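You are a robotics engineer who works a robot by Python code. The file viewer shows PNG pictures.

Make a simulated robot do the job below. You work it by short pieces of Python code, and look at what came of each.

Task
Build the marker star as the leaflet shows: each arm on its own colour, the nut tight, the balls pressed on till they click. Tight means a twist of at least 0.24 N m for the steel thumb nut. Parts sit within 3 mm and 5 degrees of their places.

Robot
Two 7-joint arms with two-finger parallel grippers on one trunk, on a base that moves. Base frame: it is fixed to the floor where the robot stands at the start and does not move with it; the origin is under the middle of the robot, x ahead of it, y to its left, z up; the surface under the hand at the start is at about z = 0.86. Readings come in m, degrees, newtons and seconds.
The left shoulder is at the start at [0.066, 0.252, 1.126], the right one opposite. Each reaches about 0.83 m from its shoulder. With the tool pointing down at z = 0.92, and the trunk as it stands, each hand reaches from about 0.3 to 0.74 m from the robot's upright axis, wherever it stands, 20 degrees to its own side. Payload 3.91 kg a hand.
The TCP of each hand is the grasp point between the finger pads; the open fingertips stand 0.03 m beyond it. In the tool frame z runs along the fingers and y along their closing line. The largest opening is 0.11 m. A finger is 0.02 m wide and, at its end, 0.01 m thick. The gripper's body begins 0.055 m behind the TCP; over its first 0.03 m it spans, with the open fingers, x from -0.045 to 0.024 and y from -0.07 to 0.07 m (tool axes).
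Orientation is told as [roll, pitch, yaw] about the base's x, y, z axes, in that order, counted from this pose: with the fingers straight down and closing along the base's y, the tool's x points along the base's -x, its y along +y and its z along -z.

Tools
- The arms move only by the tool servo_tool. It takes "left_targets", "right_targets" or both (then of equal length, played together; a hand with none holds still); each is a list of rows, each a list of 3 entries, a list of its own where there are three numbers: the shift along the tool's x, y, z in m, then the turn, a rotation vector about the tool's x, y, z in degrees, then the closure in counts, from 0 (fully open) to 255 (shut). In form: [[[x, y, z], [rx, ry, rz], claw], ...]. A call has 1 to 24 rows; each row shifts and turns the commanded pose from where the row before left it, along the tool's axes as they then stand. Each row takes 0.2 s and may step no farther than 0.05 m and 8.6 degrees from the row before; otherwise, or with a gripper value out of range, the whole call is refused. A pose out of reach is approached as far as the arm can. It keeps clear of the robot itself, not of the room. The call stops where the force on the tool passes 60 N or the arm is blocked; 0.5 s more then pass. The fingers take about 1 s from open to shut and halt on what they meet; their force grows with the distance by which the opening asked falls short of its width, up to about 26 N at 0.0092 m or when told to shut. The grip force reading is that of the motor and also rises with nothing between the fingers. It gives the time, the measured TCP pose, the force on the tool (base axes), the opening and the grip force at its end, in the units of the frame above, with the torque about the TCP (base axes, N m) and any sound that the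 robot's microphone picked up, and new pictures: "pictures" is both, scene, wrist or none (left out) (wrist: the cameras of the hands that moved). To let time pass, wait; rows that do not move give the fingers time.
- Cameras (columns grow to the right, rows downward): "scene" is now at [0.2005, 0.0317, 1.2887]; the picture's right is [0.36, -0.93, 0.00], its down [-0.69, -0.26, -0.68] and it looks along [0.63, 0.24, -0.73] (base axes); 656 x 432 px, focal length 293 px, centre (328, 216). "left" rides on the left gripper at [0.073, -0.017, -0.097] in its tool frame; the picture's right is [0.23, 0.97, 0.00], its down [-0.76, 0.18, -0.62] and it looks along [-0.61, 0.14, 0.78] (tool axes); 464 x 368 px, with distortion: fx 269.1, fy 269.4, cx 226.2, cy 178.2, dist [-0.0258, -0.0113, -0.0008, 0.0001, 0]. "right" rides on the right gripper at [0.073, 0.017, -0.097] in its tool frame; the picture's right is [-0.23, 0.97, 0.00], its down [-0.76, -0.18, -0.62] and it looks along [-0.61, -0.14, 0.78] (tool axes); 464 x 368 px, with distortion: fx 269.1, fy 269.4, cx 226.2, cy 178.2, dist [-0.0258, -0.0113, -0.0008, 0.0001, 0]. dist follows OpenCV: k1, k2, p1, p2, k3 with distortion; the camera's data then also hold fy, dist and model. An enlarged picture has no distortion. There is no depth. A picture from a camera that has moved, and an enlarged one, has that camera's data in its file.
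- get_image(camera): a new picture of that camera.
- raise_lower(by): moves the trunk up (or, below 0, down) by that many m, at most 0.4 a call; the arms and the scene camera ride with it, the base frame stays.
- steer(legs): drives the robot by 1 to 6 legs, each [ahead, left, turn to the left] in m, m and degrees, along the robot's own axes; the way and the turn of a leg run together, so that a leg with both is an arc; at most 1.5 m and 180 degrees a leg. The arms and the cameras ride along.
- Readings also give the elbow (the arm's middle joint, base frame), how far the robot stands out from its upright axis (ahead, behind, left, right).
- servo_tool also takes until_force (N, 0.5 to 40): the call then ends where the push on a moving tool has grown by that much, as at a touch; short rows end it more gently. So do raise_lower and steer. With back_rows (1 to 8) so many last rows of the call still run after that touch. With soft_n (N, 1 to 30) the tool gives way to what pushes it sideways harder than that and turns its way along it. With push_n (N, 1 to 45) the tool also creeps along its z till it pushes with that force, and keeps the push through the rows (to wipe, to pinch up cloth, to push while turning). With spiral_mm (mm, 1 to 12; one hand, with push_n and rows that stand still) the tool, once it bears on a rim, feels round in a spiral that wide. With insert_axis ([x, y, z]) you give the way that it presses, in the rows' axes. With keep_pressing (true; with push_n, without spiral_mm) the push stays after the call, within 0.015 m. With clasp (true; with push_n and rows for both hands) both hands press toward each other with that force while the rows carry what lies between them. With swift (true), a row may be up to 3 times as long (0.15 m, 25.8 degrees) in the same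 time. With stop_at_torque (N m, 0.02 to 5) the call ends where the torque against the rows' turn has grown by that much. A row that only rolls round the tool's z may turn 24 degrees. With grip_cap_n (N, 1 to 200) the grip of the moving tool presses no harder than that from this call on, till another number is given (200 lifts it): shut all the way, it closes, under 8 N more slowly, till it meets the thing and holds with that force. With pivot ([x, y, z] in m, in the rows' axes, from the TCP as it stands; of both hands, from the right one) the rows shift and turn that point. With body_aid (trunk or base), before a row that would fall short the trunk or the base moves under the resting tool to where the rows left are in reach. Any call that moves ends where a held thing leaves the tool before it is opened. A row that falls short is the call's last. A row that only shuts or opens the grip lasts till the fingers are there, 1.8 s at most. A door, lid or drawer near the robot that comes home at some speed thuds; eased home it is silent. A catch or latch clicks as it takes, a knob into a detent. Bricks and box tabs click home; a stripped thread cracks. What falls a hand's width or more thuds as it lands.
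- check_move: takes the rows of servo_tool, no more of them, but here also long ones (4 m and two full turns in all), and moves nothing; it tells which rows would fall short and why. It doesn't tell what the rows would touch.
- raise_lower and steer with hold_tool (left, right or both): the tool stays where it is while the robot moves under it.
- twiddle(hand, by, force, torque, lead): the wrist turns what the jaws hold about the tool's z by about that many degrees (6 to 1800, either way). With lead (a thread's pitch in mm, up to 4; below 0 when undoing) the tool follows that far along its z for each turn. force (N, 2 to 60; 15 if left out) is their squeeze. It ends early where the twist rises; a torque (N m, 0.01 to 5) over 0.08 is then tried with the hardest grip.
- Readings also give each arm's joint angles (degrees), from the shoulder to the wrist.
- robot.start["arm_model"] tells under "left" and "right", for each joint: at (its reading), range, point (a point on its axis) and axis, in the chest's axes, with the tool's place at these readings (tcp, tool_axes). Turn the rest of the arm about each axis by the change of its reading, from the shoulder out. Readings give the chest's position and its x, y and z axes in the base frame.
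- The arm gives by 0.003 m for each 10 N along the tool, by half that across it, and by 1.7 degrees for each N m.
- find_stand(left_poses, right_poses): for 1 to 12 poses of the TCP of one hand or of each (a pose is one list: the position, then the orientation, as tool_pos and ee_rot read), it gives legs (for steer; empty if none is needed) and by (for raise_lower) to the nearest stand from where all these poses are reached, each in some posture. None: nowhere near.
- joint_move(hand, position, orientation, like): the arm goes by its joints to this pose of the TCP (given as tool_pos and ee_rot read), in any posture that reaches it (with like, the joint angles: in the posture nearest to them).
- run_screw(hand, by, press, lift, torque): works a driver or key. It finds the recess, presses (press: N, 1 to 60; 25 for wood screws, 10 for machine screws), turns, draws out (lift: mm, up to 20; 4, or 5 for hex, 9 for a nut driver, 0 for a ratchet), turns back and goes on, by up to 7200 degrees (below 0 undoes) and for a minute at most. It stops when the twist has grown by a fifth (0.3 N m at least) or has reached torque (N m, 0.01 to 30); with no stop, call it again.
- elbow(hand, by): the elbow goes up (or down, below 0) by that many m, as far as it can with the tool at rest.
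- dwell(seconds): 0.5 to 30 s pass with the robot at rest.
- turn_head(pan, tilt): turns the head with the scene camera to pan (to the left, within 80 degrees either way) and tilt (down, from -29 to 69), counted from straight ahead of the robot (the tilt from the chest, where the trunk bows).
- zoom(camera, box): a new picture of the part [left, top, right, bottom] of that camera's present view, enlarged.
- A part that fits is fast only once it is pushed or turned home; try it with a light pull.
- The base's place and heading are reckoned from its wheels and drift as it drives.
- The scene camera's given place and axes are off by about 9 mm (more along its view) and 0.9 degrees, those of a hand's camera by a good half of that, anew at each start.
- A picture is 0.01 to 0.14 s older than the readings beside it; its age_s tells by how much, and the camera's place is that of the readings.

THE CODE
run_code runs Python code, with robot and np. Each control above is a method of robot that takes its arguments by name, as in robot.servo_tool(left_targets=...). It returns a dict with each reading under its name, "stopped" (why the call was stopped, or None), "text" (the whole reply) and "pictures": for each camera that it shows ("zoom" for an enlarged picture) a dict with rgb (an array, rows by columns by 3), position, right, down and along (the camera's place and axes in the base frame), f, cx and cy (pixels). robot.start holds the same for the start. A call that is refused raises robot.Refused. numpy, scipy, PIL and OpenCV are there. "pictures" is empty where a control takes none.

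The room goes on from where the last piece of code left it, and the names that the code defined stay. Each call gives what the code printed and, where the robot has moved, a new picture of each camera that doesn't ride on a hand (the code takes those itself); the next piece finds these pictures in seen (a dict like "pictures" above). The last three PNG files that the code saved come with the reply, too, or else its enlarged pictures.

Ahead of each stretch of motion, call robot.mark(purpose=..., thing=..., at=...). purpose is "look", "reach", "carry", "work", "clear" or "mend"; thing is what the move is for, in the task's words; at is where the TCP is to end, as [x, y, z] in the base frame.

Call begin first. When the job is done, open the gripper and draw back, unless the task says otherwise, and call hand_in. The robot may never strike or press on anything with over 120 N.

Request:
begin()

```text
The code runs in /workdir/runs/start0.
time: 0.0
left_tool_pos: [0.2604, 0.3448, 1.1385]
left_ee_rot: [-0.2, -0.2, 0.1]
left_force: [0.6, 0.2, 0.2]
left_wrist_torque: [0.01, 0.01, 0.02]
left_grip_width: 0.11
left_gripper_force: 0.0
left_joint angles: [48.6, 112.8, 16.2, 136.1, -47.3, 98.1, -131.5]
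left_elbow: [0.0454, 0.5588, 1.2657]
right_tool_pos: [0.3599, 0.0614, 1.1309]
right_ee_rot: [0.0, 0.0, 0.0]
right_force: [0.0, -0.7, -0.3]
right_wrist_torque: [0.02, 0.03, -0.02]
right_grip_width: 0.1102
right_gripper_force: 0.0
right_joint angles: [135.2, 1.9, -73.4, 96.4, -70.1, 104.3, -80.4]
right_elbow: [0.3801, -0.234, 1.2337]
trunk travel left (down, up): [-0.39, 0.124]
robot x, y, heading: [-0.0025, 0.0052, 0.2]
stands out: [0.448, 0.295, 0.635, 0.315]
chest position: [0.0481, 0.0005, 1.1358]
chest axes: [[0.8853, 0.0, -0.465], [0.0, 1.0, 0.0], [0.465, 0.0, 0.8853]]
head pan, tilt: [21.1, 47.3]
at 0 s; pictures: scene
```

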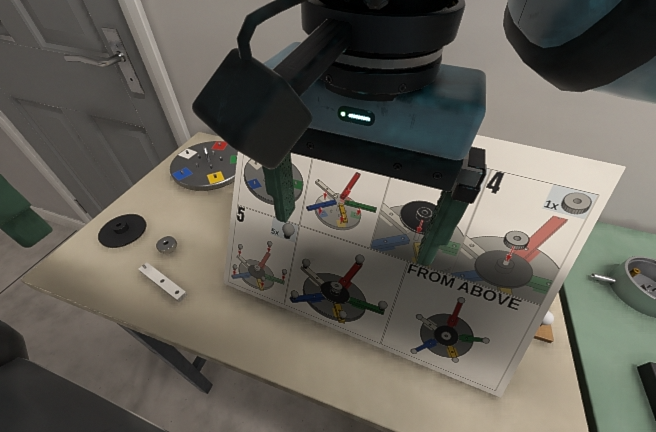

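```python
from PIL import Image
import json
print({k:v for k,v in robot.start.items() if k not in('pictures','text')})
def save(p,name,scale=1):
    im=Image.fromarray(p['rgb'])
    if scale!=1: im=im.resize((int(im.width*scale),int(im.height*scale)),Image.LANCZOS)
    im.save(name)
for c in ['left','right','scene']:
    r=robot.get_image(camera=c)
    p=r['pictures'][c]
    print(c,{k:v for k,v in p.items() if k!='rgb'})
    save(p,c+'.png',2)
```

```text
{'stopped': None, 'time': 0.0, 'left_tool_pos': [0.2604, 0.3448, 1.1385], 'left_ee_rot': [-0.2, -0.2, 0.1], 'left_force': [0.6, 0.2, 0.2], 'left_wrist_torque': [0.01, 0.01, 0.02], 'left_grip_width': 0.11, 'left_gripper_force': 0.0, 'left_joint angles': [48.6, 112.8, 16.2, 136.1, -47.3, 98.1, -131.5], 'left_elbow': [0.0454, 0.5588, 1.2657], 'right_tool_pos': [0.3599, 0.0614, 1.1309], 'right_ee_rot': [0.0, 0.0, 0.0], 'right_force': [0.0, -0.7, -0.3], 'right_wrist_torque': [0.02, 0.03, -0.02], 'right_grip_width': 0.1102, 'right_gripper_force': 0.0, 'right_joint angles': [135.2, 1.9, -73.4, 96.4, -70.1, 104.3, -80.4], 'right_elbow': [0.3801, -0.234, 1.2337], 'trunk travel left (down, up)': [-0.39, 0.124], 'robot x, y, heading': [-0.0025, 0.0052, 0.2], 'stands out': [0.448, 0.295, 0.635, 0.315], 'chest position': [0.0481, 0.0005, 1.1358], 'chest axes': [[0.8853, 0.0, -0.465], [0.0, 1.0, 0.0], [0.465, 0.0, 0.8853]], 'head pan, tilt': [21.1, 47.3], 'arm_model': {'left': {'at': [48.61, 112.84, 16.23, 136.15, -47.26, 98.11, -131.55], 'range': [[-66.0, 170.0], [-23.0, 147.0], [-147.0, 147.0], [2.0, 144.0], [-164.0, 164.0], [-115.0, 115.0], [-172.0, 172.0]], 'point': [[0.02, 0.182, 0.0], [0.02, 0.252, 0.0], [-0.0091, 0.344, 0.0256], [-0.0637, 0.5554, 0.1121], [-0.0095, 0.4995, 0.1792], [0.0983, 0.345, 0.2694], [0.1239, 0.3449, 0.2208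]], 'axis': [[0.0, -1.0, 0.0], [0.6612, 0.0, 0.7502], [0.2913, -0.9216, -0.2567], [0.8487, 0.3727, -0.3753], [-0.5159, 0.7398, -0.4319], [0.6616, 0.6644, 0.3477], [-0.4659, 0.001, 0.8848]], 'slides': [False, False, False, False, False, False, False], 'tcp': [0.1868, 0.3448, 0.1013], 'tool_axes': [[-0.8848, -0.0015, -0.4659], [-0.0009, 1.0, -0.0016], [0.4659, -0.001, -0.8848]]}, 'right': {'at': [135.25, 1.87, -73.37, 96.37, -70.08, 104.3, -80.41], 'range': [[-66.0, 170.0], [-23.0, 147.0], [-147.0, 147.0], [2.0, 144.0], [-164.0, 164.0], [-115.0, 115.0], [-172.0, 172.0]], 'point': [[0.02, -0.182, 0.0], [0.02, -0.252, 0.0], [0.0903, -0.2553, 0.0709], [0.2487, -0.2342, 0.2429], [0.2438, -0.138, 0.2789], [0.1898, 0.0616, 0.3089], [0.2155, 0.0616, 0.2603]], 'axis': [[0.0, -1.0, 0.0], [0.7102, 0.0, -0.704], [0.7037, -0.0327, 0.7098], [-0.6871, -0.286, 0.668], [-0.258, 0.9554, 0.1436], [-0.8726, -0.1667, -0.459], [0.4655, 0.0003, -0.8851]], 'slides': [False, False, False, False, False, False, False], 'tcp': [0.2783, 0.0616, 0.1408], 'tool_axes': [[-0.8851, -0.0002, -0.4655], [-0.0003, 1.0, 0.0002], [0.4655, 0.0003, -0.8851]]}}}
left {'position': array([0.187 , 0.3281, 1.2346]), 'right': array([-0.2285,  0.9735, -0.0018]), 'down': array([0.7593, 0.1794, 0.6256]), 'along': array([ 0.6094,  0.1417, -0.7802]), 'f': 269.1, 'cx': 226.2, 'cy': 178.2, 'fy': 269.4, 'dist': array([-0.0258, -0.0113, -0.0008,  0.0001,  0.    ]), 'model': 'radial', 'age_s': 0.024}
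right {'position': array([0.2866, 0.078 , 1.2275]), 'right': array([0.2267, 0.974 , 0.0013]), 'down': array([ 0.7615, -0.1781,  0.6232]), 'along': array([ 0.6072, -0.1403, -0.7821]), 'f': 269.1, 'cx': 226.2, 'cy': 178.2, 'fy': 269.4, 'dist': array([-0.0258, -0.0113, -0.0008,  0.0001,  0.    ]), 'model': 'radial', 'age_s': 0.035}
scene {'position': array([0.2005, 0.0317, 1.2887]), 'right': array([ 0.3593, -0.9332,  0.    ]), 'down': array([-0.6859, -0.2641, -0.6781]), 'along': array([ 0.6328,  0.2437, -0.7349]), 'f': 293.2, 'cx': 328.0, 'cy': 216.0, 'age_s': 0.041}
at 0 s; pictures: left.png, right.png, scene.png
```

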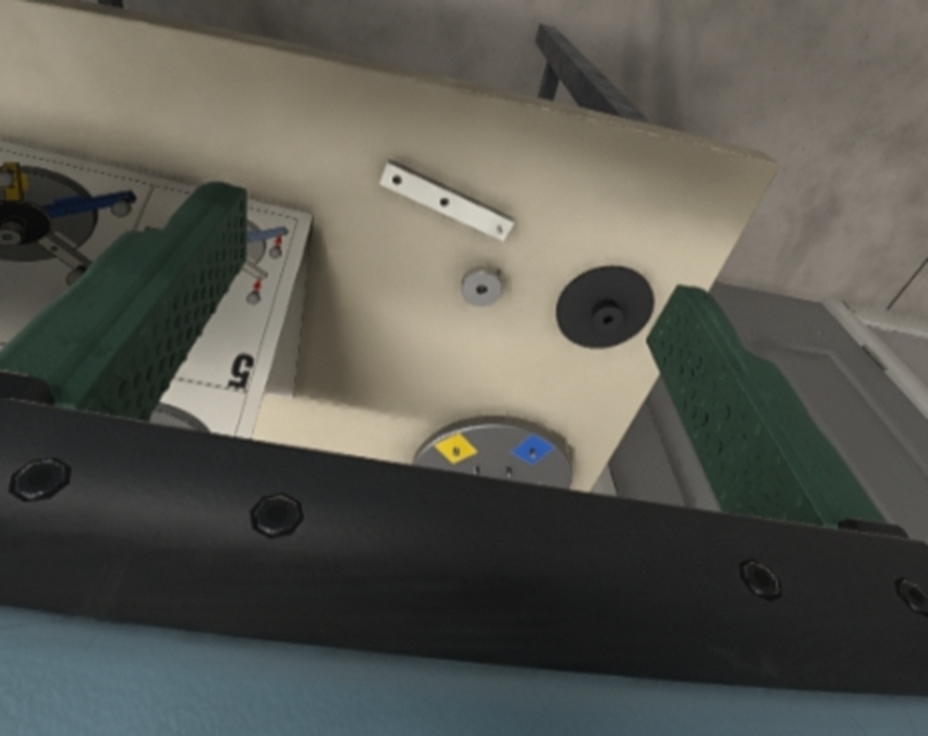

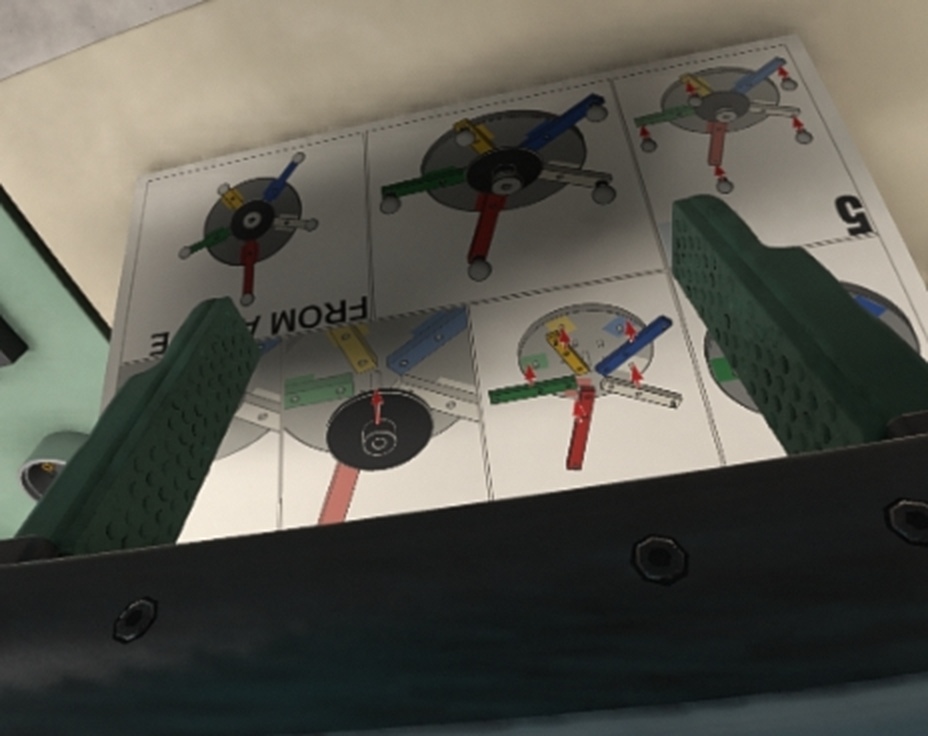

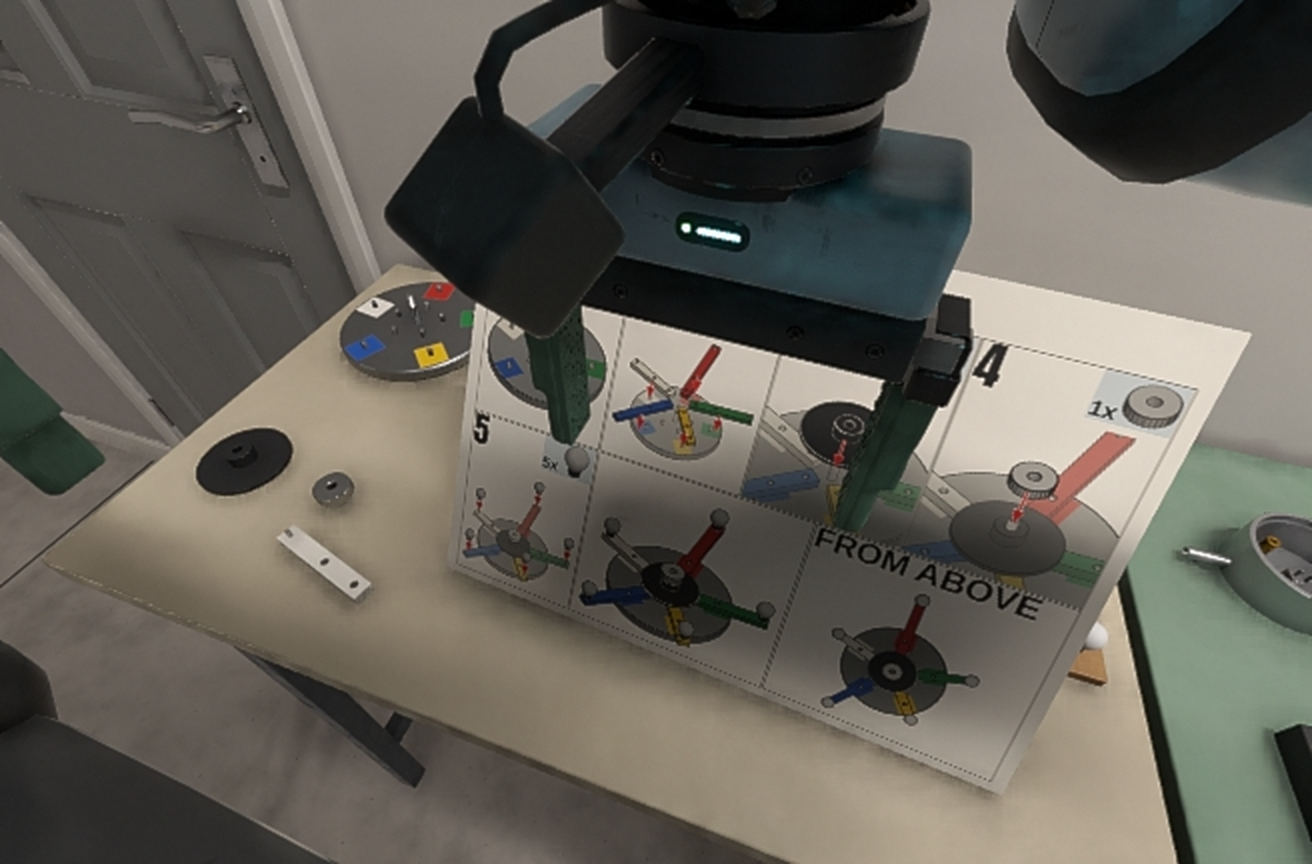

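```python
def zoom(cam,box,name=None,rot=0):
    r=robot.zoom(camera=cam,box=box); p=r['pictures']['zoom']
    if name:
        im=Image.fromarray(p['rgb'])
        if rot: im=im.rotate(rot,expand=True)
        im.save(name)
    return p
p=zoom('scene',[220,130,430,310],'a.png'); print(p['rgb'].shape,{k:v for k,v in p.items() if k!='rgb'})
zoom('scene',[380,150,640,410],'b.png')
zoom('scene',[80,120,270,320],'c.png');
```

```text
(432, 656, 3) {'position': array([0.2005, 0.0317, 1.2887]), 'right': array([ 0.3593, -0.9332,  0.    ]), 'down': array([-0.6859, -0.2641, -0.6781]), 'along': array([ 0.6328,  0.2437, -0.7349]), 'f': 703.7, 'cx': 335.2, 'cy': 206.4, 'age_s': 0.041}
at 0 s; pictures: a.png, b.png, c.png
```

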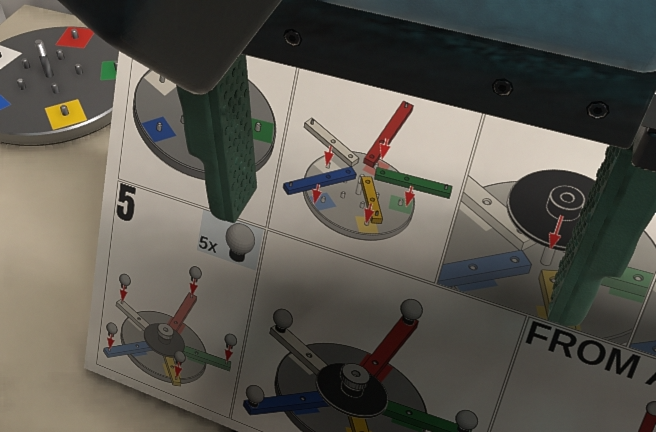

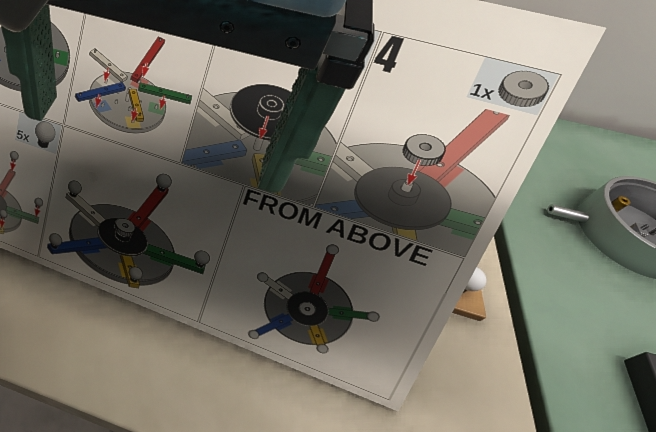

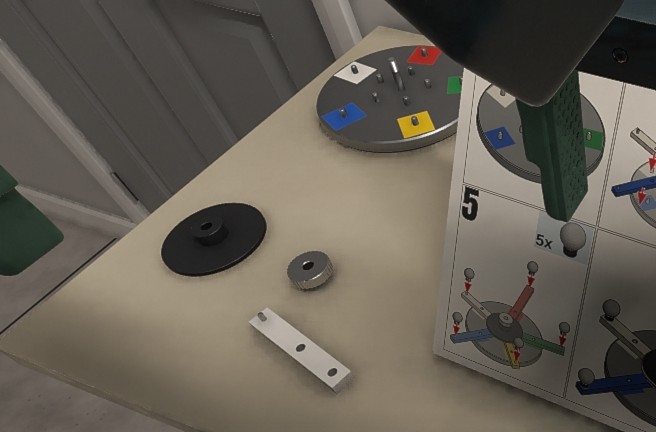

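```python
import cv2
from scipy.spatial.transform import Rotation as Rot
np.set_printoptions(precision=4,suppress=True)
def ray(p,u,v):
    fx=p['f']; fy=p.get('fy',fx)
    if 'dist' in p and p['dist'] is not None:
        K=np.array([[fx,0,p['cx']],[0,fy,p['cy']],[0,0,1]])
        x,y=cv2.undistortPoints(np.array([[[u,v]]],float),K,np.array(p['dist'],float))[0,0]
    else:
        x=(u-p['cx'])/fx; y=(v-p['cy'])/fy
    d=np.array(p['along'])+x*np.array(p['right'])+y*np.array(p['down'])
    return np.array(p['position']),d/np.linalg.norm(d)
def onz(p,u,v,z):
    o,d=ray(p,u,v); return o+d*(z-o[2])/d[2]
def tri(rays):
    A=np.zeros((3,3));b=np.zeros(3)
    for o,d in rays:
        M=np.eye(3)-np.outer(d,d);A+=M;b+=M@o
    X=np.linalg.solve(A,b)
    return X,[np.linalg.norm(np.cross(X-o,d)) for o,d in rays]
def proj(p,X):
    X=np.array(X,float)-np.array(p['position'])
    z=X@np.array(p['along']); x=X@np.array(p['right'])/z; y=X@np.array(p['down'])/z
    if 'dist' in p and p['dist'] is not None:
        k1,k2,p1,p2,k3=p['dist']; r2=x*x+y*y; s=1+k1*r2+k2*r2*r2+k3*r2**3
        x,y=x*s+2*p1*x*y+p2*(r2+2*x*x), y*s+p1*(r2+2*y*y)+2*p2*x*y
    return np.stack([p['cx']+p['f']*x,p['cy']+p.get('fy',p['f'])*y],-1)
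S=robot.get_image(camera='scene')['pictures']['scene']
L=robot.get_image(camera='left')['pictures']['left']
R=robot.get_image(camera='right')['pictures']['right']
S0,L0,R0=S,L,R
print('nut',tri([ray(S,166,243),ray(L,240.5,144.5)]))
print('cap',tri([ray(S,119.5,225),ray(L,304,159.5)]))
print('white hole',tri([ray(S,177.5,292),ray(L,198.5,90)]))
print('table corner',tri([ray(S,22,281),ray(L,389,81)]))
print('leaflet bl',tri([ray(S,224,284),ray(L,156,106.5)]))
print('leaflet bl',tri([ray(S,224,284),ray(R,399,17.5)]))
print('leaflet br',tri([ray(S,501,396),ray(R,70.5,87)]))
print('yellow pin',tri([ray(S,215,177),ray(L,228,225)]))
print('red ball pic',tri([ray(S,360,259),ray(R,240,134.5)]))
for n,(u,v) in dict(corner=(22,281),far=(197,133),right=(588,431),right2=(560,293),wood=(552,341),ball=(547,318)).items():
    print(n,onz(S,u,v,0.86),onz(S,u,v,0.76))
```

```text
nut (array([0.3849, 0.3956, 0.8945]), [np.float64(0.0008874296781960625), np.float64(0.0008874296781962508)])
cap (array([0.3846, 0.4943, 0.9006]), [np.float64(0.0010294582945839879), np.float64(0.0010294582945839556)])
white hole (array([0.3215, 0.3217, 0.8857]), [np.float64(0.0012673883851982777), np.float64(0.0012673883851981932)])
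table corner (array([0.2508, 0.5603, 0.8857]), [np.float64(0.0021674366416727232), np.float64(0.002167436641672697)])
leaflet bl (array([0.3606, 0.2676, 0.8795]), [np.float64(0.0012245558400096012), np.float64(0.0012245558400097772)])
leaflet bl (array([0.3946, 0.313 , 0.7907]), [np.float64(0.004895845137109121), np.float64(0.004895845137108936)])
leaflet br (array([ 0.3514, -0.1329,  0.8962]), [np.float64(0.00704057908209616), np.float64(0.007040579082096159)])
yellow pin (array([0.5544, 0.4172, 0.9002]), [np.float64(0.0007806581316677571), np.float64(0.0007806581316678052)])
red ball pic (array([0.4115, 0.0653, 0.9918]), [np.float64(0.007234438728259262), np.float64(0.007234438728259338)])
corner [0.2517 0.593  0.86  ] [0.2637 0.724  0.76  ]
far [0.7267 0.6124 0.86  ] [0.8495 0.7478 0.76  ]
right [ 0.3565 -0.2388  0.86  ] [ 0.3929 -0.3019  0.76  ]
right2 [ 0.5466 -0.2332  0.86  ] [ 0.6273 -0.2949  0.76  ]
wood [ 0.4579 -0.2119  0.86  ] [ 0.518  -0.2687  0.76  ]
ball [ 0.4931 -0.2091  0.86  ] [ 0.5613 -0.2652  0.76  ]
at 0 s; pictures: none, as the robot has not moved
```

```python
robot.mark(purpose="look",thing="the table and the room beside it",at=[0.2604,0.3448,1.1385])
r=robot.turn_head(pan=60,tilt=40)
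S1=r['pictures']['scene']; print({k:v for k,v in S1.items() if k!='rgb'})
```

```text
{'position': array([0.1656, 0.0821, 1.3003]), 'right': array([ 0.8666, -0.4991,  0.    ]), 'down': array([-0.321 , -0.5575, -0.7656]), 'along': array([ 0.3821,  0.6635, -0.6433]), 'f': 293.2, 'cx': 328.0, 'cy': 216.0, 'age_s': 0.025}
at 1 s; pictures: scene
```

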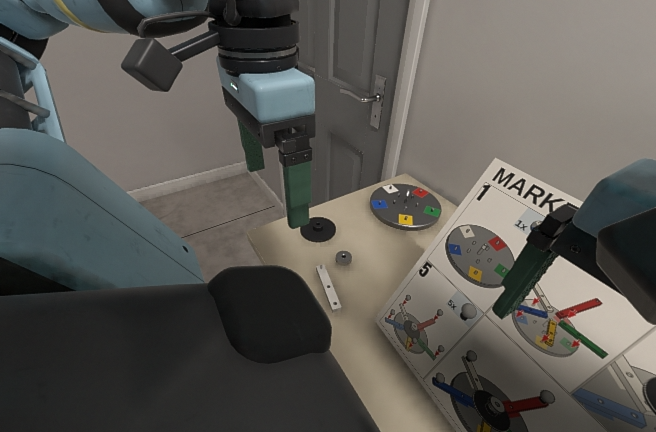

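```python
for n,(u,v) in dict(doorb=(280,210),corner=(246,170),wall2=(135,205)).items():
    print(n,onz(S1,u,v,0))
for n,(u,v) in dict(c1=(248,232),c2=(404,173),c3=(461,204),bl=(376,321),front=(375,425)).items():
    print(n,onz(S1,u,v,0.88))
o,d=ray(S1,494,158); print('leaflet top left', o+d*(0.2676-o[1])/d[1])
print('nut',tri([ray(S,166,243),ray(L,240.5,144.5),ray(S1,343,255.5)]))
zoom('scene',[350,150,510,250],'a.png')
zoom('scene',[420,150,656,330],'b.png')
zoom('scene',[380,270,656,432],'c.png');
```

```text
doorb [0.6769 1.6496 0.    ]
corner [0.6381 2.2954 0.    ]
wall2 [-0.2074  2.2253  0.    ]
c1 [0.2442 0.554  0.88  ]
c2 [0.6831 0.5696 0.88  ]
c3 [0.707 0.398 0.88 ]
bl [0.353  0.2572 0.88  ]
front [0.2689 0.1479 0.88  ]
leaflet top left [0.5192 0.2676 1.1146]
nut (array([0.383 , 0.3954, 0.8912]), [np.float64(0.0027015064703008623), np.float64(0.004289850157368401), np.float64(0.006882247086743988)])
at 1 s; pictures: a.png, b.png, c.png
```

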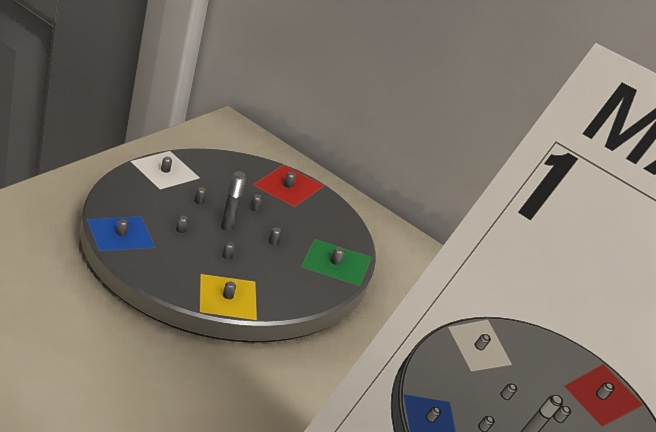

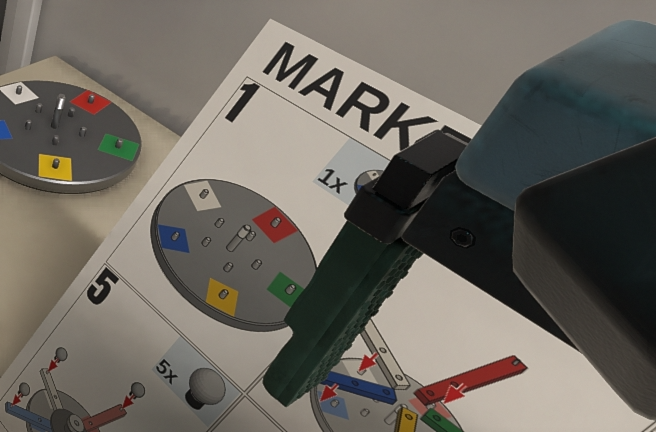

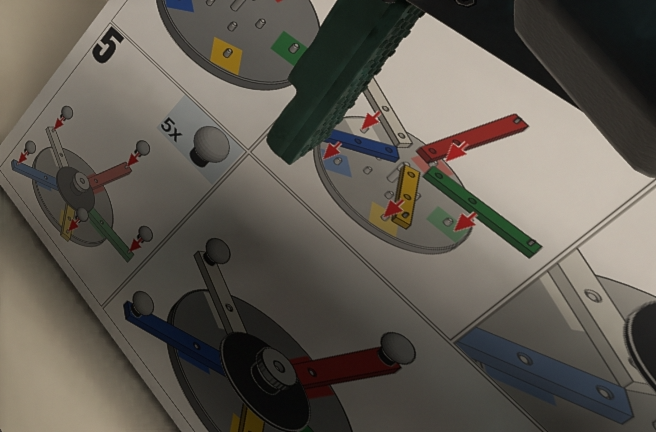

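```python
robot.mark(purpose="look",thing="the other arms and the balls",at=[0.3599,0.0614,1.1309])
r=robot.turn_head(pan=-40,tilt=35)
S2=r['pictures']['scene']; print({k:v for k,v in S2.items() if k!='rgb'})
save(S2,'a.png',2)
```

```text
{'position': array([ 0.1937, -0.0633,  1.3088]), 'right': array([-0.6428, -0.766 ,  0.    ]), 'down': array([-0.4399,  0.3691, -0.8187]), 'along': array([ 0.6271, -0.5262, -0.5743]), 'f': 293.2, 'cx': 328.0, 'cy': 216.0, 'age_s': 0.02}
at 4 s; pictures: scene, a.png
```

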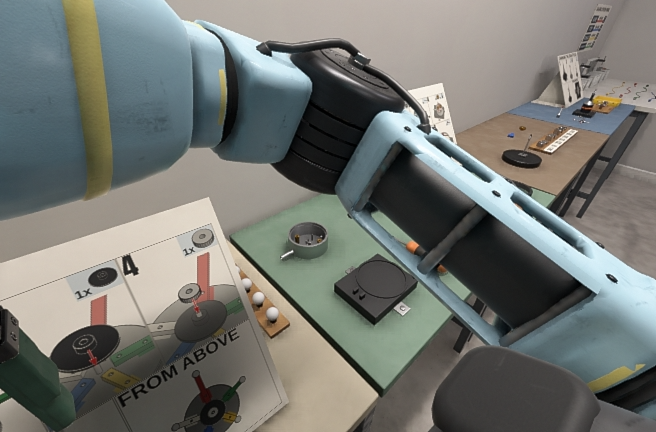

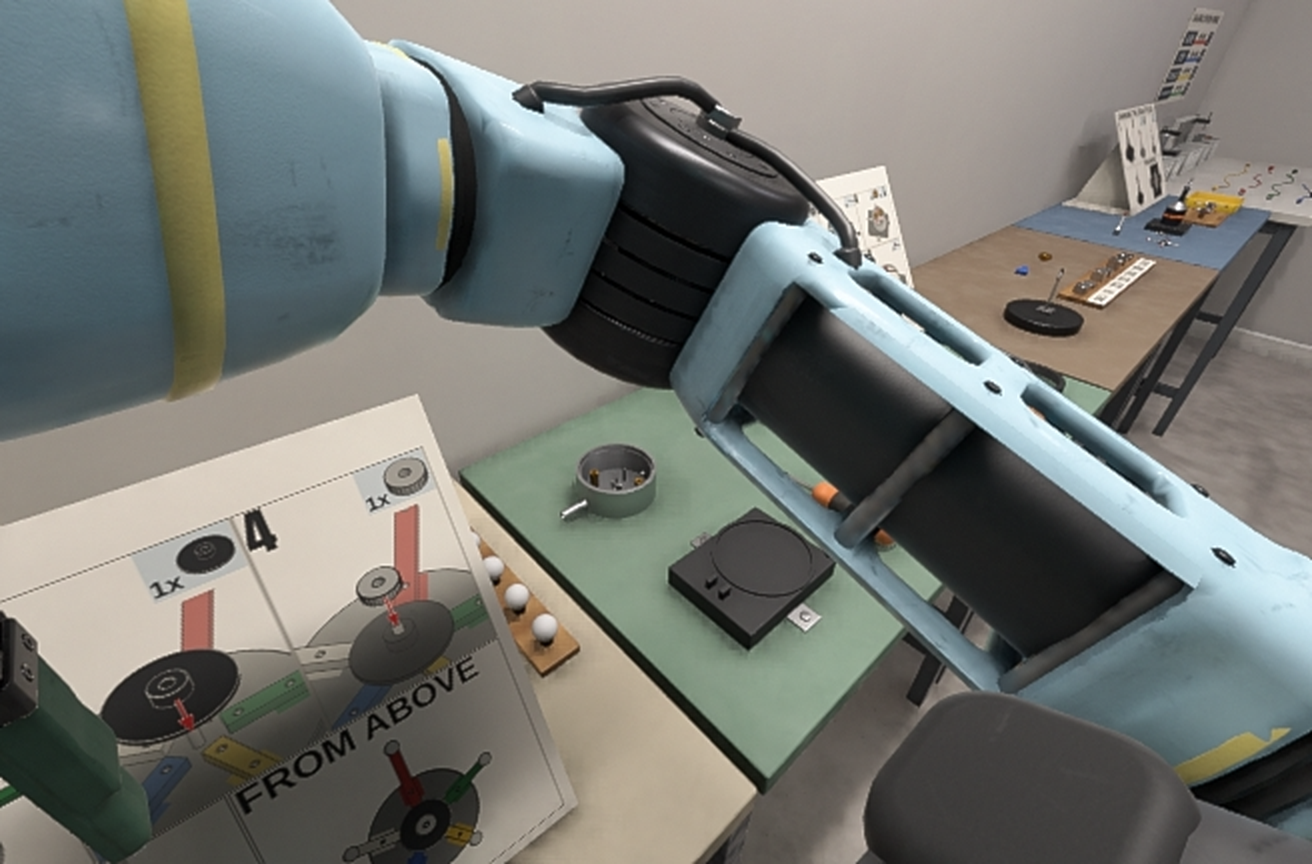

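```python
Z_balls=zoom('scene',[215,250,335,350],'b.png')
zoom('scene',[0,200,300,432],'c.png')
print('leg foot',onz(L,271,15,0),onz(S,208,388,0))
robot.mark(purpose="look",thing="the table leg beside the base",at=[0.2604,0.3448,1.1385])
r=robot.turn_head(pan=35,tilt=69)
S3=r['pictures']['scene']; print({k:v for k,v in S3.items() if k!='rgb'})
```

```text
leg foot [0.2995 0.5358 0.    ] [0.2954 0.5672 0.    ]
{'position': array([0.1814, 0.0267, 1.2667]), 'right': array([ 0.3896, -0.921 ,  0.    ]), 'down': array([-0.8229, -0.3481, -0.4491]), 'along': array([ 0.4136,  0.1749, -0.8935]), 'f': 293.2, 'cx': 328.0, 'cy': 216.0, 'age_s': 0.018}
at 5 s; pictures: scene, b.png, c.png
```

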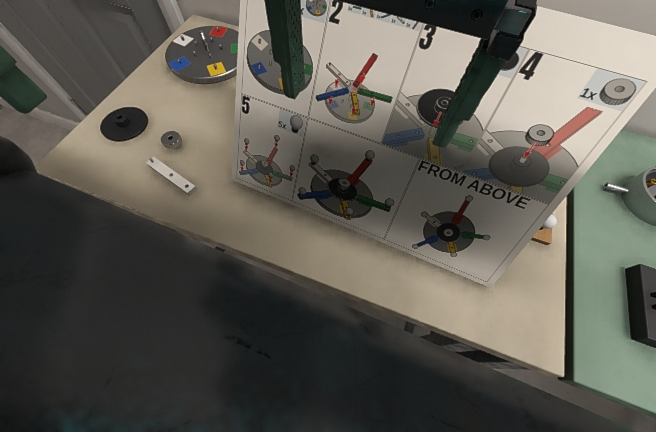

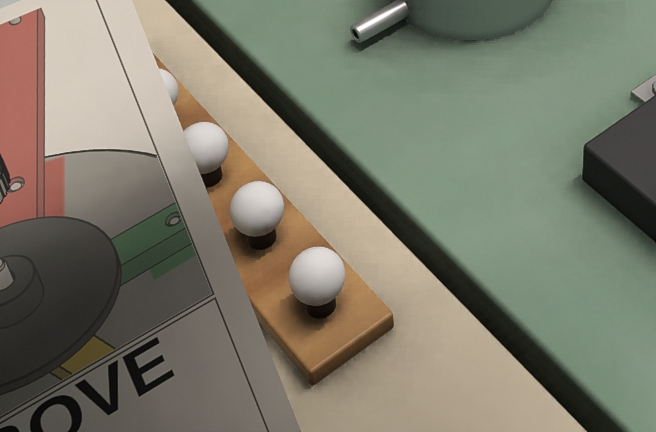

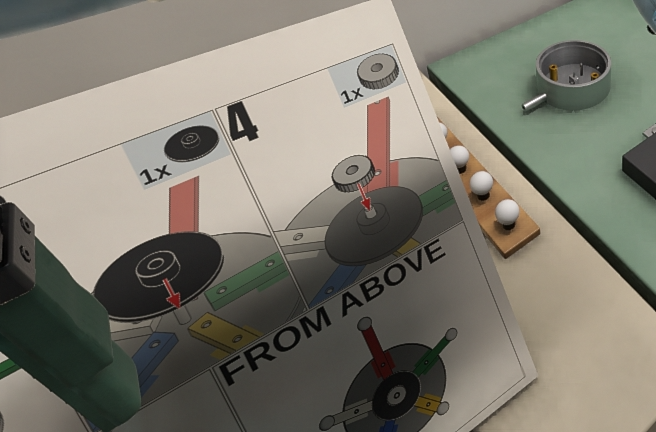

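```python
print('top right',tri([ray(S0,625,166),ray(S2,208.5,197)]))
print('bot right',tri([ray(S0,501,396),ray(S2,288,402),ray(S3,490,287),ray(R0,70.5,87)]))
print('bot right',[onz(*a,0.88) for a in [(S0,501,396),(S2,288,402),(S3,490,287),(R0,70.5,87)]])
print('bot left',[onz(*a,0.88) for a in [(S0,224,284),(S1,376,321),(S3,233,181),(R0,399,17.5),(L0,156,106.5)]])
for p,u,v in [(S0,625,166),(S2,208.5,197)]:
    o,d=ray(p,u,v); print('top right on y=-0.14',o+d*(-0.14-o[1])/d[1])
print('ball1',tri([ray(S0,547,318),ray(S2,272,314),ray(S3,550,222)]))
for u,v in [(317,275),(257,207),(204,146),(158,90)]:
    print('ball',onz(Z_balls,u,v,0.915))
for u,v in [(312,383),(394,326)]: print('rack',onz(Z_balls,u,v,0.88))
print('table r front',onz(S2,379,396,0.88),onz(S3,564,376,0.88),'back',onz(S2,228,240,0.88))
AM=robot.start['arm_model']
def fk(hand,q,chest_p,chest_ax):
    m=AM[hand]; pts=np.array(m['point']); ax=np.array(m['axis']); ax=ax/np.linalg.norm(ax,axis=1)[:,None]
    T=np.eye(4); out=[]
    for i in range(7):
        out.append((T@np.r_[pts[i],1])[:3])
        Rm=Rot.from_rotvec(ax[i]*np.radians(q[i]-m['at'][i])).as_matrix()
        Ti=np.eye(4);Ti[:3,:3]=Rm;Ti[:3,3]=pts[i]-Rm@pts[i]
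        T=T@Ti
    tcp=(T@np.r_[m['tcp'],1])[:3]; Rt=T[:3,:3]@np.array(m['tool_axes']).T
    C=np.array(chest_ax).T; cp=np.array(chest_p)
    return np.array(out)@C.T+cp, C@tcp+cp, C@Rt
st=robot.start
for h in ['left','right']:
    P,t,Rt=fk(h,st[h+'_joint angles'],st['chest position'],st['chest axes']); print(h,P,t,Rt,sep='\n')
print(r['text'])
zoom('scene',[230,0,530,120],'a.png');
```

```text
top right (array([ 0.5016, -0.144 ,  1.1276]), [np.float64(0.005501440684738893), np.float64(0.0055014406847388505)])
bot right (array([ 0.3523, -0.1343,  0.8908]), [np.float64(0.005797982477631544), np.float64(0.007393890704187555), np.float64(0.009299425162670212), np.float64(0.00838263089162033)])
bot right [array([ 0.3509, -0.1348,  0.88  ]), array([ 0.3645, -0.1368,  0.88  ]), array([ 0.3472, -0.1347,  0.88  ]), array([ 0.3609, -0.1489,  0.88  ])]
bot left [array([0.3591, 0.2669, 0.88  ]), array([0.353 , 0.2572, 0.88  ]), array([0.3589, 0.2638, 0.88  ]), array([0.3734, 0.2608, 0.88  ]), array([0.3617, 0.2678, 0.88  ])]
top right on y=-0.14 [ 0.4918 -0.14    1.1268]
top right on y=-0.14 [ 0.4895 -0.14    1.1408]
ball1 (array([ 0.463 , -0.1826,  0.911 ]), [np.float64(0.003968586311345377), np.float64(0.011071229555998978), np.float64(0.0073467056672740835)])
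ball [ 0.4738 -0.1833  0.915 ]
ball [ 0.5156 -0.1818  0.915 ]
ball [ 0.557  -0.1806  0.915 ]
ball [ 0.5983 -0.1802  0.915 ]
rack [ 0.4591 -0.1679  0.88  ]
rack [ 0.4596 -0.2045  0.88  ]
table r front [ 0.2913 -0.2356  0.88  ] [ 0.2759 -0.2302  0.88  ] back [ 0.7355 -0.2202  0.88  ]
left
[[0.0658 0.1825 1.1265]
 [0.0658 0.2525 1.1265]
 [0.052  0.3445 1.1626]
 [0.0439 0.556  1.2645]
 [0.1232 0.5002 1.2987]
 [0.2606 0.3458 1.3286]
 [0.2607 0.3457 1.2736]]
[0.2609 0.3454 1.1386]
[[-1.     -0.0031  0.0013]
 [-0.003   1.     -0.0019]
 [-0.0013 -0.0019 -1.    ]]
right
[[ 0.0658 -0.1815  1.1265]
 [ 0.0658 -0.2515  1.1265]
 [ 0.161  -0.2549  1.1565]
 [ 0.3813 -0.2339  1.2349]
 [ 0.3938 -0.1377  1.269 ]
 [ 0.36    0.062   1.3206]
 [ 0.3601  0.062   1.2656]]
[0.3601 0.0619 1.1306]
[[-1.      0.0003  0.0001]
 [ 0.0002  1.     -0.0001]
 [-0.0001 -0.0001 -1.    ]]
time: 5.3
left_tool_pos: [0.2604, 0.3448, 1.1385]
left_ee_rot: [-0.2, -0.2, 0.1]
left_force: [0.5, -0.2, 0.9]
left_wrist_torque: [-0.02, 0.01, -0.01]
left_grip_width: 0.11
left_gripper_force: 0.1
left_joint angles: [48.6, 112.8, 16.2, 136.2, -47.3, 98.1, -131.6]
left_elbow: [0.0454, 0.5588, 1.2657]
right_tool_pos: [0.3599, 0.0614, 1.1309]
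right_ee_rot: [0.0, 0.0, 0.0]
right_force: [0.5, -0.4, 0.4]
right_wrist_torque: [-0.01, 0.03, -0.02]
right_grip_width: 0.1102
right_gripper_force: 0.0
right_joint angles: [135.2, 1.9, -73.4, 96.4, -70.1, 104.3, -80.4]
right_elbow: [0.3801, -0.234, 1.2337]
trunk travel left (down, up): [-0.39, 0.124]
robot x, y, heading: [-0.0025, 0.0052, 0.2]
stands out: [0.448, 0.295, 0.635, 0.315]
chest position: [0.0481, 0.0005, 1.1358]
chest axes: [[0.8853, 0.0, -0.465], [0.0, 1.0, 0.0], [0.465, 0.0, 0.8853]]
head pan, tilt: [22.9, 63.3]
cut short: leg 1
at 5 s; pictures: a.png
```

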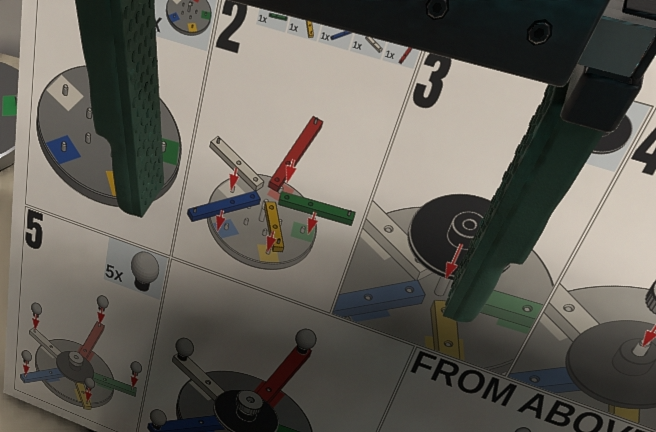

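```python
R0m=np.diag([-1.,1,-1])
def ori(roll,pitch,yaw): return Rot.from_euler('xyz',[roll,pitch,yaw],degrees=True).as_matrix()@R0m
def rpy(Rm): return Rot.from_matrix(Rm@R0m.T).as_euler('xyz',degrees=True)
last=r
def pose(h,rr=None):
    rr=rr or last
    return np.array(rr[h+'_tool_pos']),ori(*rr[h+'_ee_rot'])
grip={'left':0,'right':0}
def cnt(w): return int(round(np.clip(255*(1-w/0.11),0,255)))
def plan(h,wps,step=0.04,rstep=8.0,n=None,blend=0.4,start=None):
    """wps: list of (pos, Rmat or None, count or None). Smooth path -> absolute poses"""
    p0,Q0=start or pose(h); P=[p0];Q=[Q0];G=[grip[h]]
    for p,q,g in wps:
        P.append(np.array(p,float));Q.append(Q[-1] if q is None else q);G.append(G[-1] if g is None else g)
    c=[0]
    for i in range(1,len(P)):
        a=np.degrees(Rot.from_matrix(Q[i-1].T@Q[i]).magnitude())
        c.append(c[-1]+max(np.linalg.norm(P[i]-P[i-1])/step,a/rstep,1e-3))
    c=np.array(c);P=np.array(P)
    from scipy.spatial.transform import Slerp
    sl=Slerp(c,Rot.from_matrix(Q))
    def lin(s): return np.array([np.interp(s,c,P[:,k]) for k in range(3)])
    def pos(s):
        for i in range(1,len(c)-1):
            b=blend*min(c[i]-c[i-1],c[i+1]-c[i])
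            if abs(s-c[i])<b:
                t=(s-c[i]+b)/(2*b)
                return (1-t)**2*lin(c[i]-b)+2*t*(1-t)*P[i]+t*t*lin(c[i]+b)
        return lin(s)
    if n is None: n=max(1,int(np.ceil(c[-1]+1.0-1e-6)))
    w=np.ones(n)
    if n>=3: w[0]=0.55;w[-1]=0.45
    ss=np.minimum(np.cumsum(w)/w.sum()*c[-1],c[-1])
    return [(pos(s),sl(s).as_matrix(),int(round(np.interp(s,c,G)))) for s in ss]
def torows(h,poses,start=None):
    p,Q=start or pose(h);rows=[]
    for p1,Q1,g in poses:
        rows.append([(Q.T@(p1-p)).round(5).tolist(),np.degrees(Rot.from_matrix(Q.T@Q1).as_rotvec()).round(3).tolist(),int(g)])
        p,Q=p1,Q1
    return rows
def show(h=None,rr=None):
    rr=rr or last
    for x in ([h] if h else ['left','right']):
        print(x,'pos',rr[x+'_tool_pos'],'rot',rr[x+'_ee_rot'],'F',rr[x+'_force'],'T',rr[x+'_wrist_torque'],'w',rr[x+'_grip_width'],'gf',rr[x+'_gripper_force'],'q',rr[x+'_joint angles'],'elb',rr[x+'_elbow'])
    known=('time','left_','right_','trunk travel','robot x','stands','chest','head pan')
    ex=[l for l in rr['text'].split('\n') if not l.startswith(known)]
    print(' t',rr['time'],'stopped',rr['stopped'],ex)
def servo(**kw):
    global last
    last=robot.servo_tool(**kw)
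    for h in ['left','right']:
        if kw.get(h+'_targets'): grip[h]=kw[h+'_targets'][-1][2]
    return last
def go(h,wps,step=0.04,rstep=8.0,n=None,blend=0.4,check=False,**kw):
    rows=torows(h,plan(h,wps,step,rstep,n,blend))
    if check:
        print(len(rows),robot.check_move(**{h+'_targets':rows[:24]})['text']);return
    for i in range(0,len(rows),24):
        servo(**{h+'_targets':rows[i:i+24]},**kw)
        if last['stopped']: break
    show(h)
    return last
def img(c,name=None,scale=2):
    p=robot.get_image(camera=c)['pictures'][c]
    if c!='scene': p['tool']=pose(c)
    if name: save(p,name,scale)
    return p
wp=[([0.39,0.06,1.225],None,None),([0.56,0.05,1.235],ori(0,10,0),None)]
print(ori(0,10,0))
go('right',wp,check=True)
```

```text
[[-0.9848  0.     -0.1736]
 [ 0.      1.      0.    ]
 [ 0.1736  0.     -0.9848]]
8 right hand would fall short: row 1, 2, 3 (row 1: the arm would meet the robot's body; short by 0.02 m and 0.0 degrees; no clear posture reaches the last pose from here; it does with the base 0.071 m ahead and 0.071 to the left; it does with the tool turned by [21.0, -21.0, -4.0] degrees about the base axes; with body_aid the robot looks for a place from which the rows are in reach)
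at 5 s; pictures: scene
```

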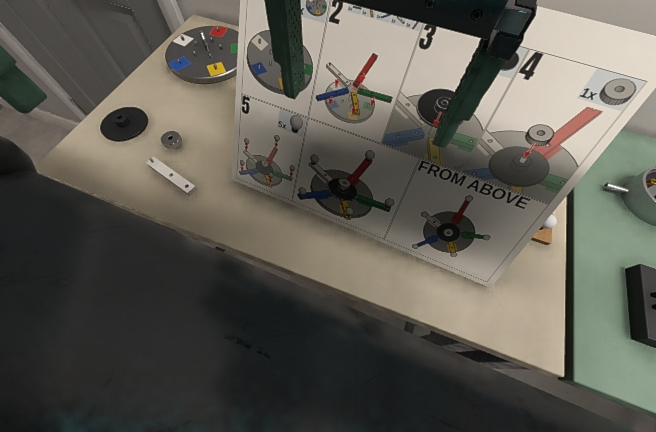

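```python
for wp in ([([0.39,-0.04,1.17],None,None),([0.43,-0.12,1.22],None,None),([0.57,-0.2,1.22],ori(0,8,0),None)],
           [([0.39,-0.04,1.17],None,None),([0.43,-0.12,1.22],None,None),([0.59,-0.2,1.21],ori(0,0,0),None)],
           [([0.39,-0.04,1.17],None,None),([0.43,-0.12,1.22],None,None),([0.58,-0.2,1.21],ori(0,0,60),None)],
           [([0.39,-0.04,1.17],None,None),([0.43,-0.1,1.22],None,None),([0.58,-0.1,1.21],ori(0,-10,70),None)],
          ):
    go('right',wp,check=True)
```

```text
11 right hand would fall short: row 2, 3, 4, 5, 6 (row 2: the arm would meet the robot's body; short by 0.025 m and 0.0 degrees; another posture of the arm reaches the last pose; with body_aid the robot looks for a place from which the rows are in reach)
11 right hand would fall short: row 2, 3, 4, 5, 6 (row 2: the arm would meet the robot's body; short by 0.027 m and 0.0 degrees; another posture of the arm reaches the last pose; with body_aid the robot looks for a place from which the rows are in reach)
14 right hand would fall short: row 2, 3, 4, 5, 6 (row 2: the arm would meet the robot's body; short by 0.027 m and 0.0 degrees; another posture of the arm reaches the last pose; with body_aid the robot looks for a place from which the rows are in reach)
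15 right hand would fall short: row 2, 3, 4, 5, 6 (row 2: the arm would meet the robot's body; short by 0.027 m and 0.0 degrees; another posture of the arm reaches the last pose; with body_aid the robot looks for a place from which the rows are in reach)
at 5 s; pictures: scene
```

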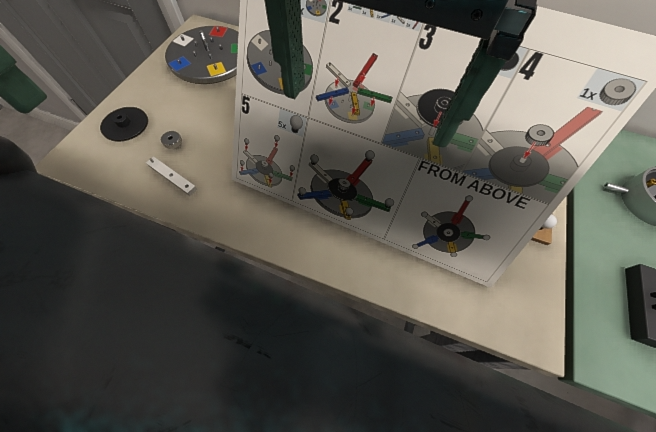

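```python
robot.mark(purpose="look",thing="the base plate and the parts",at=[0.3599,0.0614,1.1309])
last=robot.turn_head(pan=20,tilt=40)
show()
for wp in ([([0.39,-0.04,1.17],None,None),([0.43,-0.12,1.22],None,None),([0.57,-0.2,1.22],ori(0,8,0),None)],
           [([0.39,-0.04,1.17],None,None),([0.43,-0.12,1.22],None,None),([0.59,-0.2,1.21],ori(0,0,0),None)],
           [([0.39,-0.04,1.17],None,None),([0.43,-0.12,1.22],None,None),([0.58,-0.2,1.21],ori(0,0,60),None)],
           [([0.39,-0.04,1.17],None,None),([0.43,-0.1,1.22],None,None),([0.58,-0.1,1.21],ori(0,-10,70),None)],
          ):
    go('right',wp,check=True)
```

```text
left pos [0.2604, 0.3448, 1.1385] rot [-0.2, -0.2, 0.1] F [-0.2, 0.1, 0.4] T [-0.01, -0.01, 0.0] w 0.11 gf 0.0 q [48.6, 112.8, 16.2, 136.1, -47.3, 98.1, -131.5] elb [0.0454, 0.5588, 1.2657]
right pos [0.3599, 0.0614, 1.1309] rot [0.0, 0.0, 0.0] F [0.4, 1.3, 0.3] T [-0.01, -0.01, 0.03] w 0.1102 gf 0.0 q [135.3, 1.9, -73.4, 96.4, -70.1, 104.3, -80.4] elb [0.3801, -0.234, 1.2337]
 t 6.6 stopped None []
11 every row is in reach
11 every row is in reach
14 right hand would fall short: row 12, 13, 14 (row 12: joint 6, 7 at its end (1 is at the shoulder); short by 0.014 m and 5.0 degrees; another posture of the arm reaches the last pose; with body_aid the robot looks for a place from which the rows are in reach)
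15 right hand would fall short: row 13, 14, 15 (row 13: joint 6, 7 at its end (1 is at the shoulder); short by 0.014 m and 6.0 degrees; another posture of the arm reaches the last pose; with body_aid the robot looks for a place from which the rows are in reach)
at 7 s; pictures: scene
```

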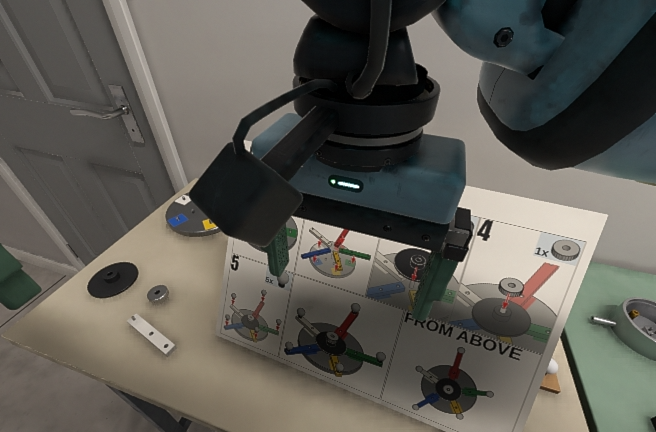

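```python
robot.mark(purpose="look",thing="the arms and balls behind the leaflet",at=[0.57,-0.2,1.22])
go('right',[([0.39,-0.04,1.17],None,None),([0.43,-0.12,1.22],None,None),([0.57,-0.2,1.22],ori(0,8,0),None)])
R1=img('right','a.png')
S4=img('scene','b.png')
```

```text
right pos [0.5703, -0.2007, 1.2191] rot [0.0, 8.2, 0.2] F [0.7, 0.0, 0.5] T [0.0, 0.02, -0.03] w 0.1102 gf 0.0 q [150.5, 19.1, -102.3, 51.0, -60.0, 115.4, -145.6] elb [0.3399, -0.3334, 1.297]
 t 9.3 stopped None ["right joints allow a turn about the tool's z of: [330.0, -20.0]"]
at 9 s; pictures: scene, a.png, b.png
```

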